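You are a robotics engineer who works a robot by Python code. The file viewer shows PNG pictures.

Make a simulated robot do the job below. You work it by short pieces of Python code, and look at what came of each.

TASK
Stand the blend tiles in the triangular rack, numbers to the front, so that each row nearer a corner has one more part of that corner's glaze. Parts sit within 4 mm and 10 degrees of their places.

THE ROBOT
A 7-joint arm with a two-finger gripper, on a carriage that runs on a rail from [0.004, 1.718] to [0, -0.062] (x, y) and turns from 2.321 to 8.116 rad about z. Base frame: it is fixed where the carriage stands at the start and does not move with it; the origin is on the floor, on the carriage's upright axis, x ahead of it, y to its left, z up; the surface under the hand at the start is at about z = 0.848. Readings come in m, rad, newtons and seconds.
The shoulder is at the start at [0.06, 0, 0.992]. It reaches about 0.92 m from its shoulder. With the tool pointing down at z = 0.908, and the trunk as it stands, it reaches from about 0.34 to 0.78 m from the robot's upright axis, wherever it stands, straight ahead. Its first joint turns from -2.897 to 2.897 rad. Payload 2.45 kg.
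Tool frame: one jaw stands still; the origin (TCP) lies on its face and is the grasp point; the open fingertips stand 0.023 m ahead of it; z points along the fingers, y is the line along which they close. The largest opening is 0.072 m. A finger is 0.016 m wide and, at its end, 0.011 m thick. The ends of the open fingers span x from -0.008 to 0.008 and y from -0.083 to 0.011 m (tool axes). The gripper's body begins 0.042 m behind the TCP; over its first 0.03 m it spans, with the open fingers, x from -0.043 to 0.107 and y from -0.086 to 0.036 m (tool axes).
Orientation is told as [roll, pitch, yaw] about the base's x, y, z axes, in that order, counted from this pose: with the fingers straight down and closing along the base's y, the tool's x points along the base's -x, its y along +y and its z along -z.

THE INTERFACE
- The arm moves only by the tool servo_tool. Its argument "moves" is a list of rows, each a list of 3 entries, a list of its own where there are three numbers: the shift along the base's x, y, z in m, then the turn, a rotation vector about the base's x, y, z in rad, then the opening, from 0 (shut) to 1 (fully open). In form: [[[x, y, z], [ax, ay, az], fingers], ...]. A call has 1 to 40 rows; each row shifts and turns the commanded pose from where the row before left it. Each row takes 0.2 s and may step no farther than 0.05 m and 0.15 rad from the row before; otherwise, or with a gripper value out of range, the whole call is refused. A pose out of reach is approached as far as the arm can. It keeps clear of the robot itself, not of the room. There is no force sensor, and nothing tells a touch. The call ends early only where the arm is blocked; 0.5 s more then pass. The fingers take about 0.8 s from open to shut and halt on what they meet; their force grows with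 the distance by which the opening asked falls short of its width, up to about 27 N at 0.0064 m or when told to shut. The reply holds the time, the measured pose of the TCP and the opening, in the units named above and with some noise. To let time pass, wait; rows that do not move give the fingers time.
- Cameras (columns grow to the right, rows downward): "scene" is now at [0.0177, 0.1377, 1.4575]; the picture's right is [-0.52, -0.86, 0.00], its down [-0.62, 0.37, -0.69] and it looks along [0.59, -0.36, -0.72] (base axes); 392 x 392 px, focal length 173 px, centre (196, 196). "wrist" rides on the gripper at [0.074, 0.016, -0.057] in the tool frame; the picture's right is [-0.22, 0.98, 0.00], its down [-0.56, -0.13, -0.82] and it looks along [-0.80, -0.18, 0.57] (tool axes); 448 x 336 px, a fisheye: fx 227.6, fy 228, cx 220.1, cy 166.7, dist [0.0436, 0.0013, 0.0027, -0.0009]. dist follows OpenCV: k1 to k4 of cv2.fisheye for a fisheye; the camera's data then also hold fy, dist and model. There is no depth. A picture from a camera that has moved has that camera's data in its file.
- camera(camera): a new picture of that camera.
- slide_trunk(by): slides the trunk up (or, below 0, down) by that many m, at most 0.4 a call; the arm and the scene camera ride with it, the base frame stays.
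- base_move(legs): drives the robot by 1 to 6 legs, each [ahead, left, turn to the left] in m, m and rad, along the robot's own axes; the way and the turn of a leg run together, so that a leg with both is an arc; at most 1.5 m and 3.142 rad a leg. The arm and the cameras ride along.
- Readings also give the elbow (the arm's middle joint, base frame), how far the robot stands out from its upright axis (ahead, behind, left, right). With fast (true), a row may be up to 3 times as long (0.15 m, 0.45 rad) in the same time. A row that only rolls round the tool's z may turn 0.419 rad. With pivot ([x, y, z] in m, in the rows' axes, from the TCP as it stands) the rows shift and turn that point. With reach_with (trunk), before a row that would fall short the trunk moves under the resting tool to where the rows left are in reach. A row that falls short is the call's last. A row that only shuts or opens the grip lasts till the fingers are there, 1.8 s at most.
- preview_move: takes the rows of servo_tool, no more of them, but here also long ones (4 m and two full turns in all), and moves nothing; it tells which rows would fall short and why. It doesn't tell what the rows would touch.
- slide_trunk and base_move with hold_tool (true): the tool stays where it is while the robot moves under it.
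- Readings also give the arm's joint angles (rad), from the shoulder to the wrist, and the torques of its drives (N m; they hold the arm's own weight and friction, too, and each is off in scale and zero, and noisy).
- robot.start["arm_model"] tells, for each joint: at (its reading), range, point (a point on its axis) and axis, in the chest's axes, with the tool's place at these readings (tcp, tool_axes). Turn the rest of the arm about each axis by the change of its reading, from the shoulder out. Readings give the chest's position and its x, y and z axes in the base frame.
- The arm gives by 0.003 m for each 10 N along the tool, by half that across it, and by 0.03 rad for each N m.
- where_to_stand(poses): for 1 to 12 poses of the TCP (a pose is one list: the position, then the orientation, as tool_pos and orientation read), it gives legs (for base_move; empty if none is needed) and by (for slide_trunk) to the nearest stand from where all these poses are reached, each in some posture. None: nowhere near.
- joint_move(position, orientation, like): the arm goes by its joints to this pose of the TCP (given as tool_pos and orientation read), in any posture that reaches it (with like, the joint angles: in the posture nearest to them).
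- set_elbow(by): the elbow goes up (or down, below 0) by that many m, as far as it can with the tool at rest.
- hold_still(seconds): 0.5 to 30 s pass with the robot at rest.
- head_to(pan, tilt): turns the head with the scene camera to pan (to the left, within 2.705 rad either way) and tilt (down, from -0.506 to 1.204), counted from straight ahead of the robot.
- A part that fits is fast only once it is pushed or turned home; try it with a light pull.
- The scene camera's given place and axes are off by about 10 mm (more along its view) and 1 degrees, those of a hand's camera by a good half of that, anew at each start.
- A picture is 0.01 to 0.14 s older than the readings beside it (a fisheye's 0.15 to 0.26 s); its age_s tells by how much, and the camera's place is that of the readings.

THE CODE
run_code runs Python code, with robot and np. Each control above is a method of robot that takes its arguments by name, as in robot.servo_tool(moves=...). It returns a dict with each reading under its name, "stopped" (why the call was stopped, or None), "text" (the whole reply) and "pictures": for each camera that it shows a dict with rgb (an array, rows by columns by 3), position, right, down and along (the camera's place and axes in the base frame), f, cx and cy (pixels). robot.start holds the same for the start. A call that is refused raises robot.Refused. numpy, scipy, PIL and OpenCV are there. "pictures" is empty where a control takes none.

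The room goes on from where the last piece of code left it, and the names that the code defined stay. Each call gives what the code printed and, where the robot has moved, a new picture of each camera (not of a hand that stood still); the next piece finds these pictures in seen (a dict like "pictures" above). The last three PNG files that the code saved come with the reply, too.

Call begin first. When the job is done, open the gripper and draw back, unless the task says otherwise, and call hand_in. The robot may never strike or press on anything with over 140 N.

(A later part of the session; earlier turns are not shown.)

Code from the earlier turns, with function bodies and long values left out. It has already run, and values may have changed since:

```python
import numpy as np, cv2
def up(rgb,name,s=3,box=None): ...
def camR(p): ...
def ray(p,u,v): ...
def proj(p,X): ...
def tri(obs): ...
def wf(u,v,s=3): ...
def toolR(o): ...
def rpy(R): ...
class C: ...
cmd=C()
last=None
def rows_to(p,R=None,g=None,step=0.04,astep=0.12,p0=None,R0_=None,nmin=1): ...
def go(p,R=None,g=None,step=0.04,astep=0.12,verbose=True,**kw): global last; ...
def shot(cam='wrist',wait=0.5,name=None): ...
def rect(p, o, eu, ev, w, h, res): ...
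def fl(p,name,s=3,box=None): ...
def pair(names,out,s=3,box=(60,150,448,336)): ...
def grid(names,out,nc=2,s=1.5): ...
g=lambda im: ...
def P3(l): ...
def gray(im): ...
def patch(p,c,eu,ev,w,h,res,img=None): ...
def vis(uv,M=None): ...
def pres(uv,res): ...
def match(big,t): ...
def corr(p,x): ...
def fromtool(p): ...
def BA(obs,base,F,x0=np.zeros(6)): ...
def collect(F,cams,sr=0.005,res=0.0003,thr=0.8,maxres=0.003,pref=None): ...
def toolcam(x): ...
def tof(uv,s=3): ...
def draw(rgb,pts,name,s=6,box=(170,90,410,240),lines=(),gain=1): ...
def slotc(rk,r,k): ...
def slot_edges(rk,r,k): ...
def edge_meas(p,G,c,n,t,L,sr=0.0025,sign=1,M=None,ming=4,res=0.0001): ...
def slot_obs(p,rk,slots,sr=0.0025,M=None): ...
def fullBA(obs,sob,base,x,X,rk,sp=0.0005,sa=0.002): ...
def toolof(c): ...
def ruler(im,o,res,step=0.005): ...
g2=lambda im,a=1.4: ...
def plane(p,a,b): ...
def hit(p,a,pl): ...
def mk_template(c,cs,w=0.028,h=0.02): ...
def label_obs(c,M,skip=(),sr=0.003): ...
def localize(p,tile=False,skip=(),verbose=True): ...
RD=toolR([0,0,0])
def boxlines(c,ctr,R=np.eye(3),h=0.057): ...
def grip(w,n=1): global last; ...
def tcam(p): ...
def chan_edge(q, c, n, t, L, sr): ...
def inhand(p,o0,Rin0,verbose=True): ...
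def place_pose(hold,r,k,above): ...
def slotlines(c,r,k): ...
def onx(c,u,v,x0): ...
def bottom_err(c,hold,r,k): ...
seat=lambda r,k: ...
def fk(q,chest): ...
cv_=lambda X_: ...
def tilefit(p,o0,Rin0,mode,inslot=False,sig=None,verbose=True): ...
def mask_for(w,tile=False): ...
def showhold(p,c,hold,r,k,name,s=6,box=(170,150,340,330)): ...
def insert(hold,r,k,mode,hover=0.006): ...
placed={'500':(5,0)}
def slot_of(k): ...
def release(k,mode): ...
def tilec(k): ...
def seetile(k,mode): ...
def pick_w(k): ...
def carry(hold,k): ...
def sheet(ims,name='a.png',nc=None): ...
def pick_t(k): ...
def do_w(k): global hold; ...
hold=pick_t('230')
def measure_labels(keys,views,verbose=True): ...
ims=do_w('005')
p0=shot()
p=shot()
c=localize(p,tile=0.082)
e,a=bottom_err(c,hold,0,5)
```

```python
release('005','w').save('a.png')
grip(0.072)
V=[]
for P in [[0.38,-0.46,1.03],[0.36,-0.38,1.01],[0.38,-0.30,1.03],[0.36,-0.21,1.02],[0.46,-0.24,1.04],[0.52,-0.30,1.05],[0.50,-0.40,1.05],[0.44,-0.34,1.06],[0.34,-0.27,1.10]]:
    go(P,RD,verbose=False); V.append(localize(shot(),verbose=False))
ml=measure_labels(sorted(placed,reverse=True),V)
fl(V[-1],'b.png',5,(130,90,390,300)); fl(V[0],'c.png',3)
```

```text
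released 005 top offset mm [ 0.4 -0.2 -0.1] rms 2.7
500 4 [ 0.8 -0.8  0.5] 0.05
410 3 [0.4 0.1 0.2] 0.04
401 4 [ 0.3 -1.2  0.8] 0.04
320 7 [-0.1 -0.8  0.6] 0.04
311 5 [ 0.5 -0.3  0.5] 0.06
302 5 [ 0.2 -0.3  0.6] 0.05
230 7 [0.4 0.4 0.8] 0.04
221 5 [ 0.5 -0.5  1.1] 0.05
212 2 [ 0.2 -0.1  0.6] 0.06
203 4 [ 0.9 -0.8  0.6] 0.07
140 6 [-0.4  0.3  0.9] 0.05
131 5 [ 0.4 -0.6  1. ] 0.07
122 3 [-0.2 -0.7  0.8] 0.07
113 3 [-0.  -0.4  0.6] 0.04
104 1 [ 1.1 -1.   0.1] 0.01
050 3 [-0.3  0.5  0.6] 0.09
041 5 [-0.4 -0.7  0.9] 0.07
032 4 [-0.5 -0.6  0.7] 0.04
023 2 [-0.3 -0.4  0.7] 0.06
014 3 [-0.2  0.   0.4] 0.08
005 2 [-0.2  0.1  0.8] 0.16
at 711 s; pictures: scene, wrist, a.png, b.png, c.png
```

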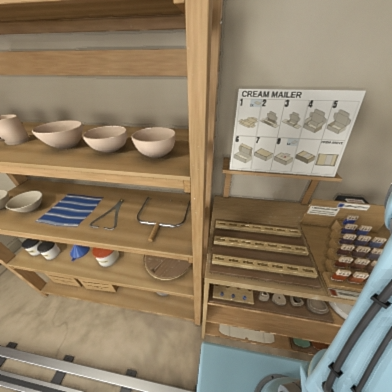

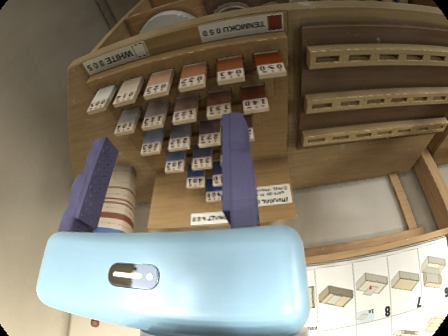

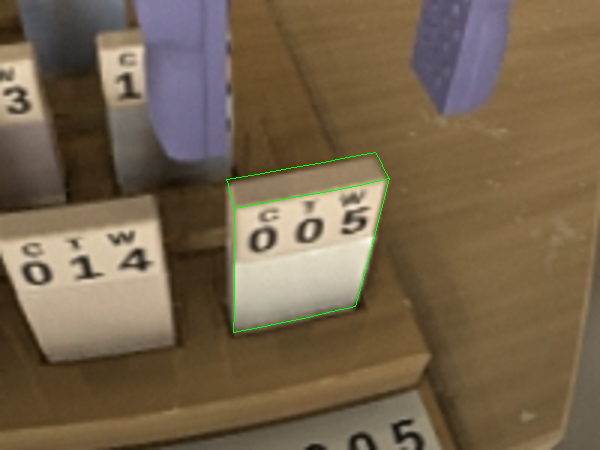

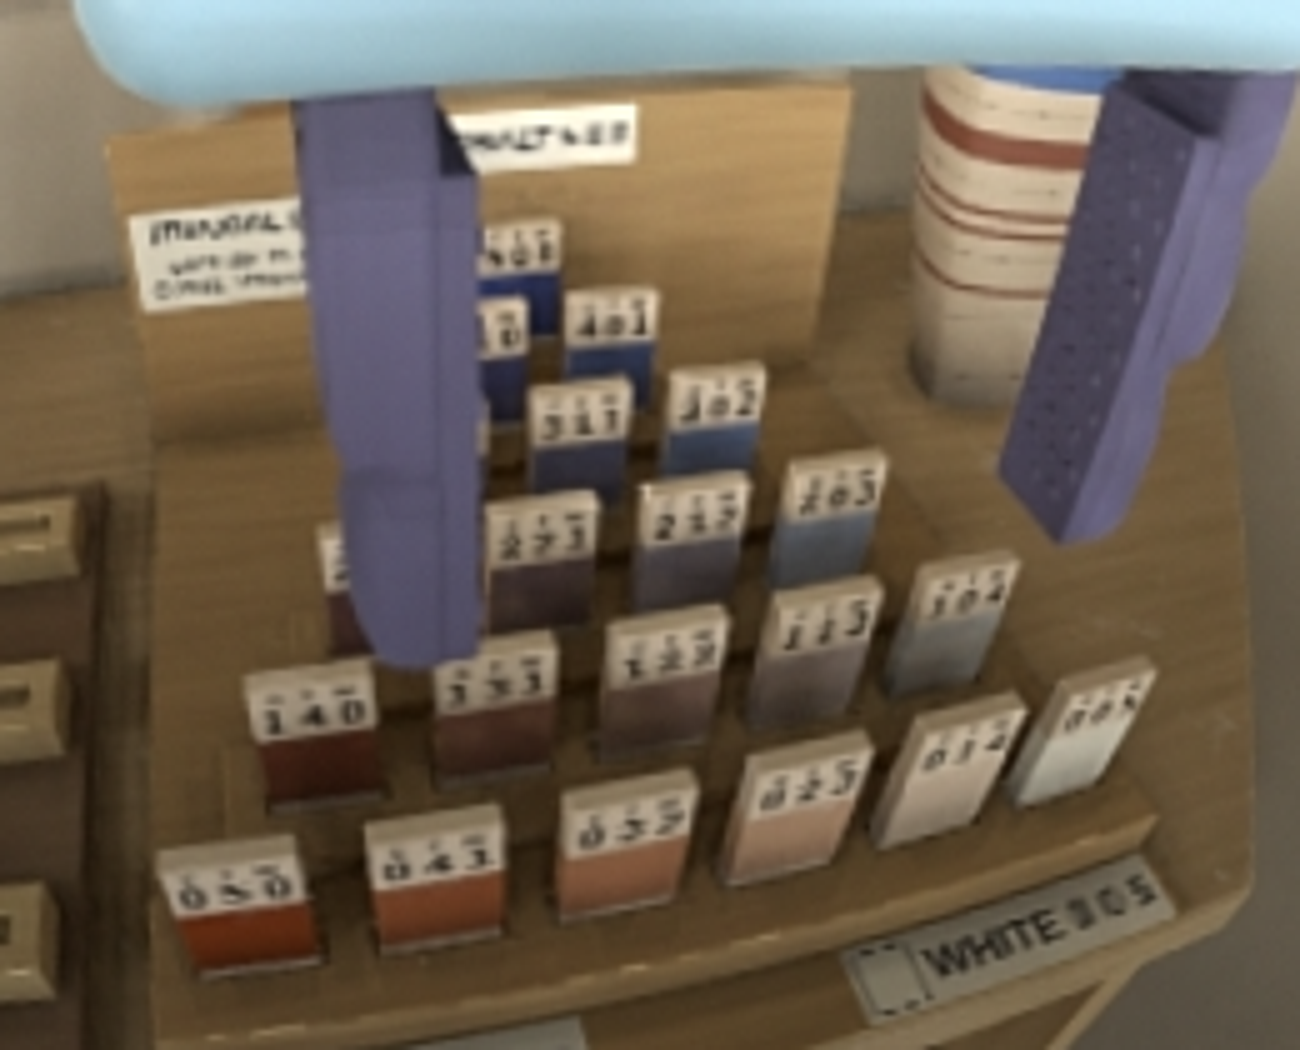

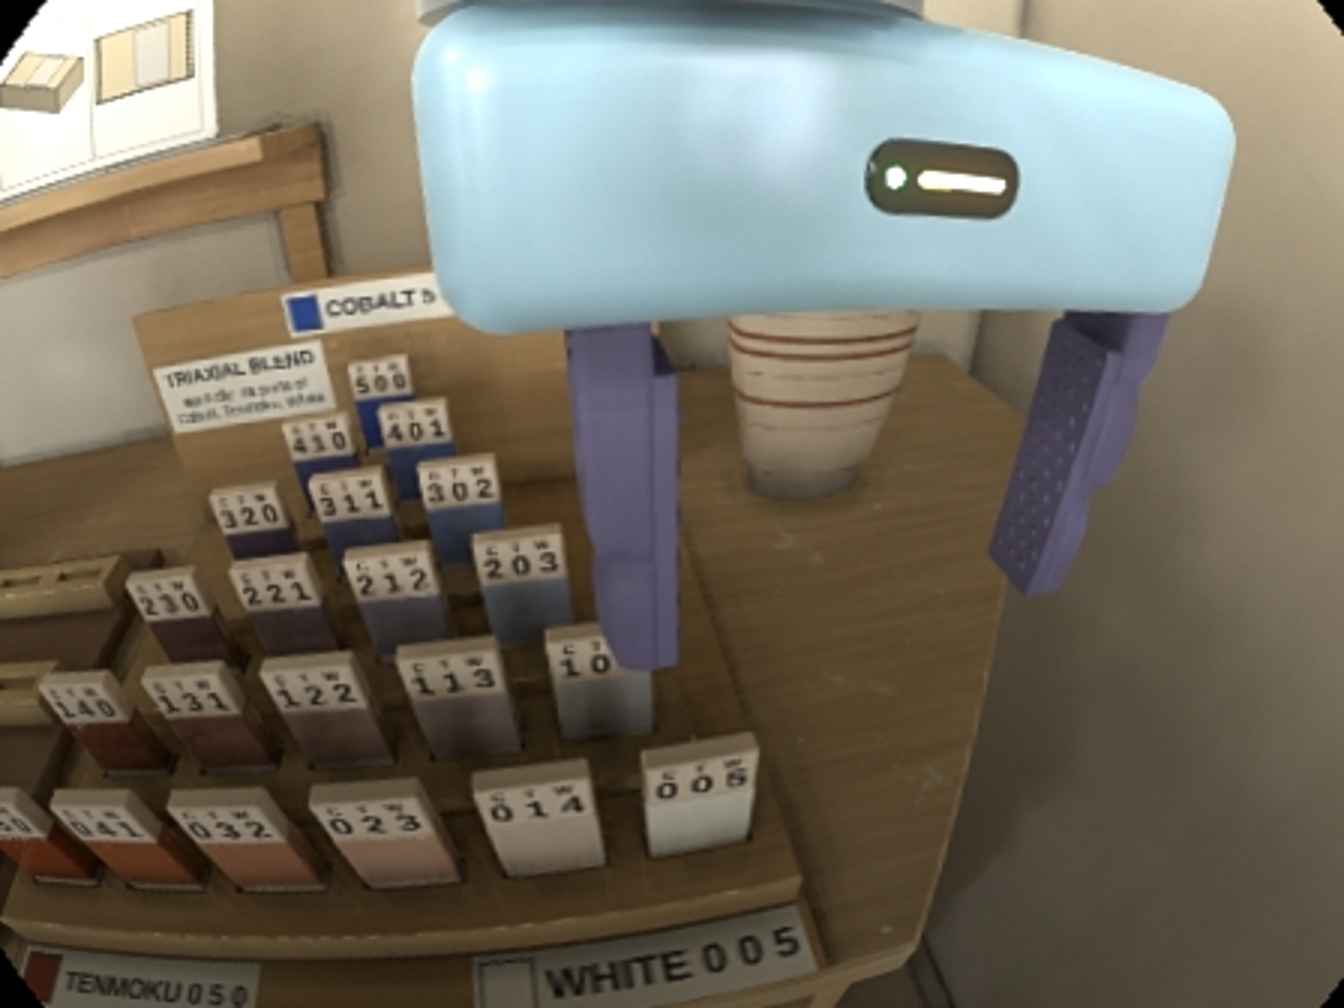

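```python
go([0.34,-0.1,1.16],RD); go([0.34,0.08,1.18],RD)
robot.head_to(pan=-0.45,tilt=0.7)
robot.hold_still(seconds=2)
p=shot(); fl(p,'a.png',2.5); print(p['gripper_width'])
```

```text
at [0.3335, -0.0976, 1.1598] [-0.001, -0.002, 0.0] g 0.072 err [-6.5  2.4 -0.2] q [-0.59, -0.25, -0.744, 2.033, -0.628, 1.541, -0.541]
at [0.3351, 0.0805, 1.1791] [0.0, -0.002, 0.0] g 0.072 err [-4.9  0.5 -0.9] q [-0.693, -0.201, -0.332, 1.988, -0.545, 1.604, -0.094]
0.072
at 718 s; pictures: scene, wrist, a.png
```

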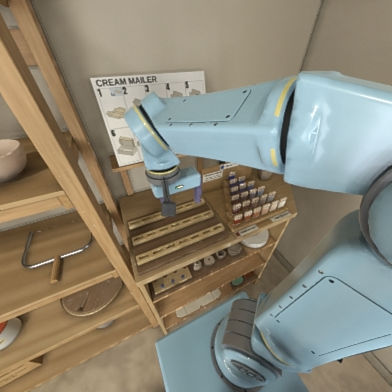

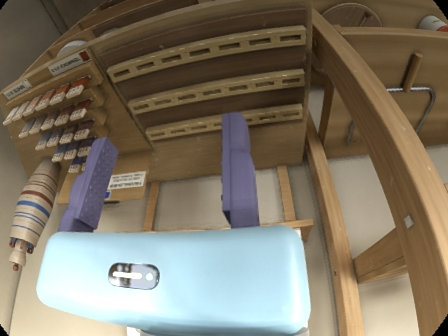

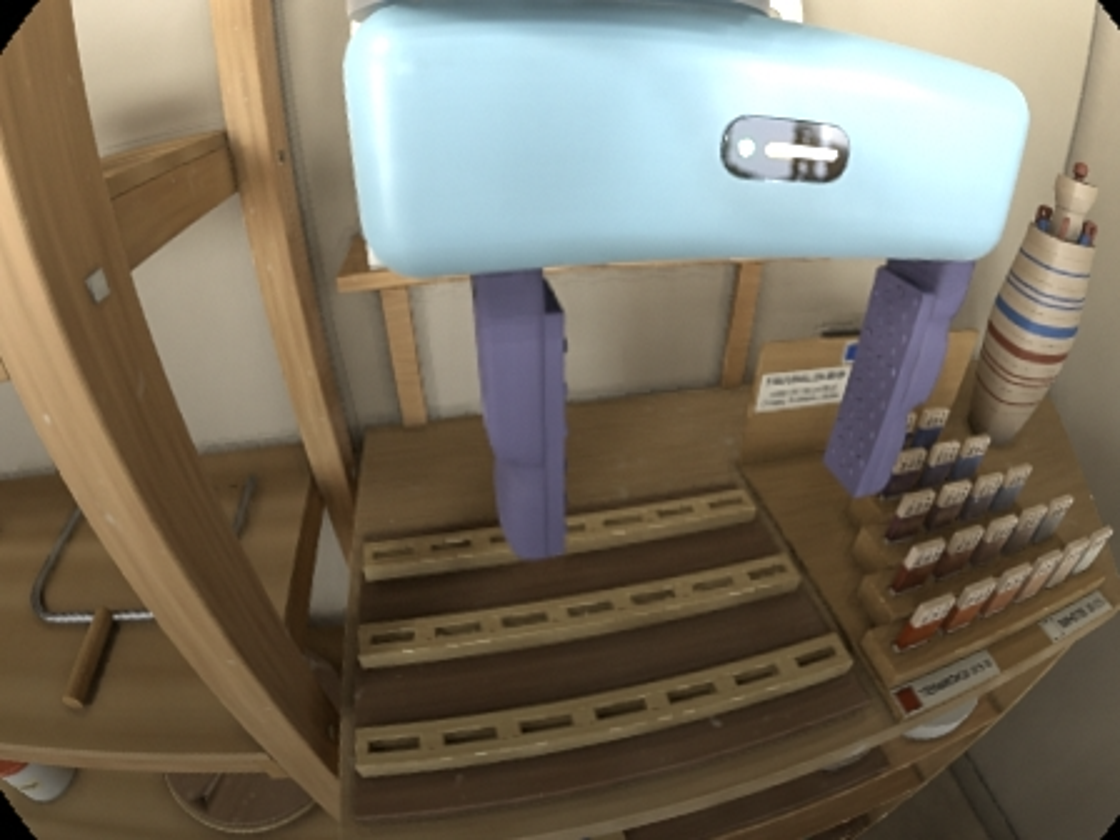

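Request:
hand_in()

```text
Handed in.
```

```
            COBALT
             500
           410 401
         320 311 302
       230 221 212 203
     140 131 122 113 104
   050 041 032 023 014 005
TENMOKU                WHITE
```

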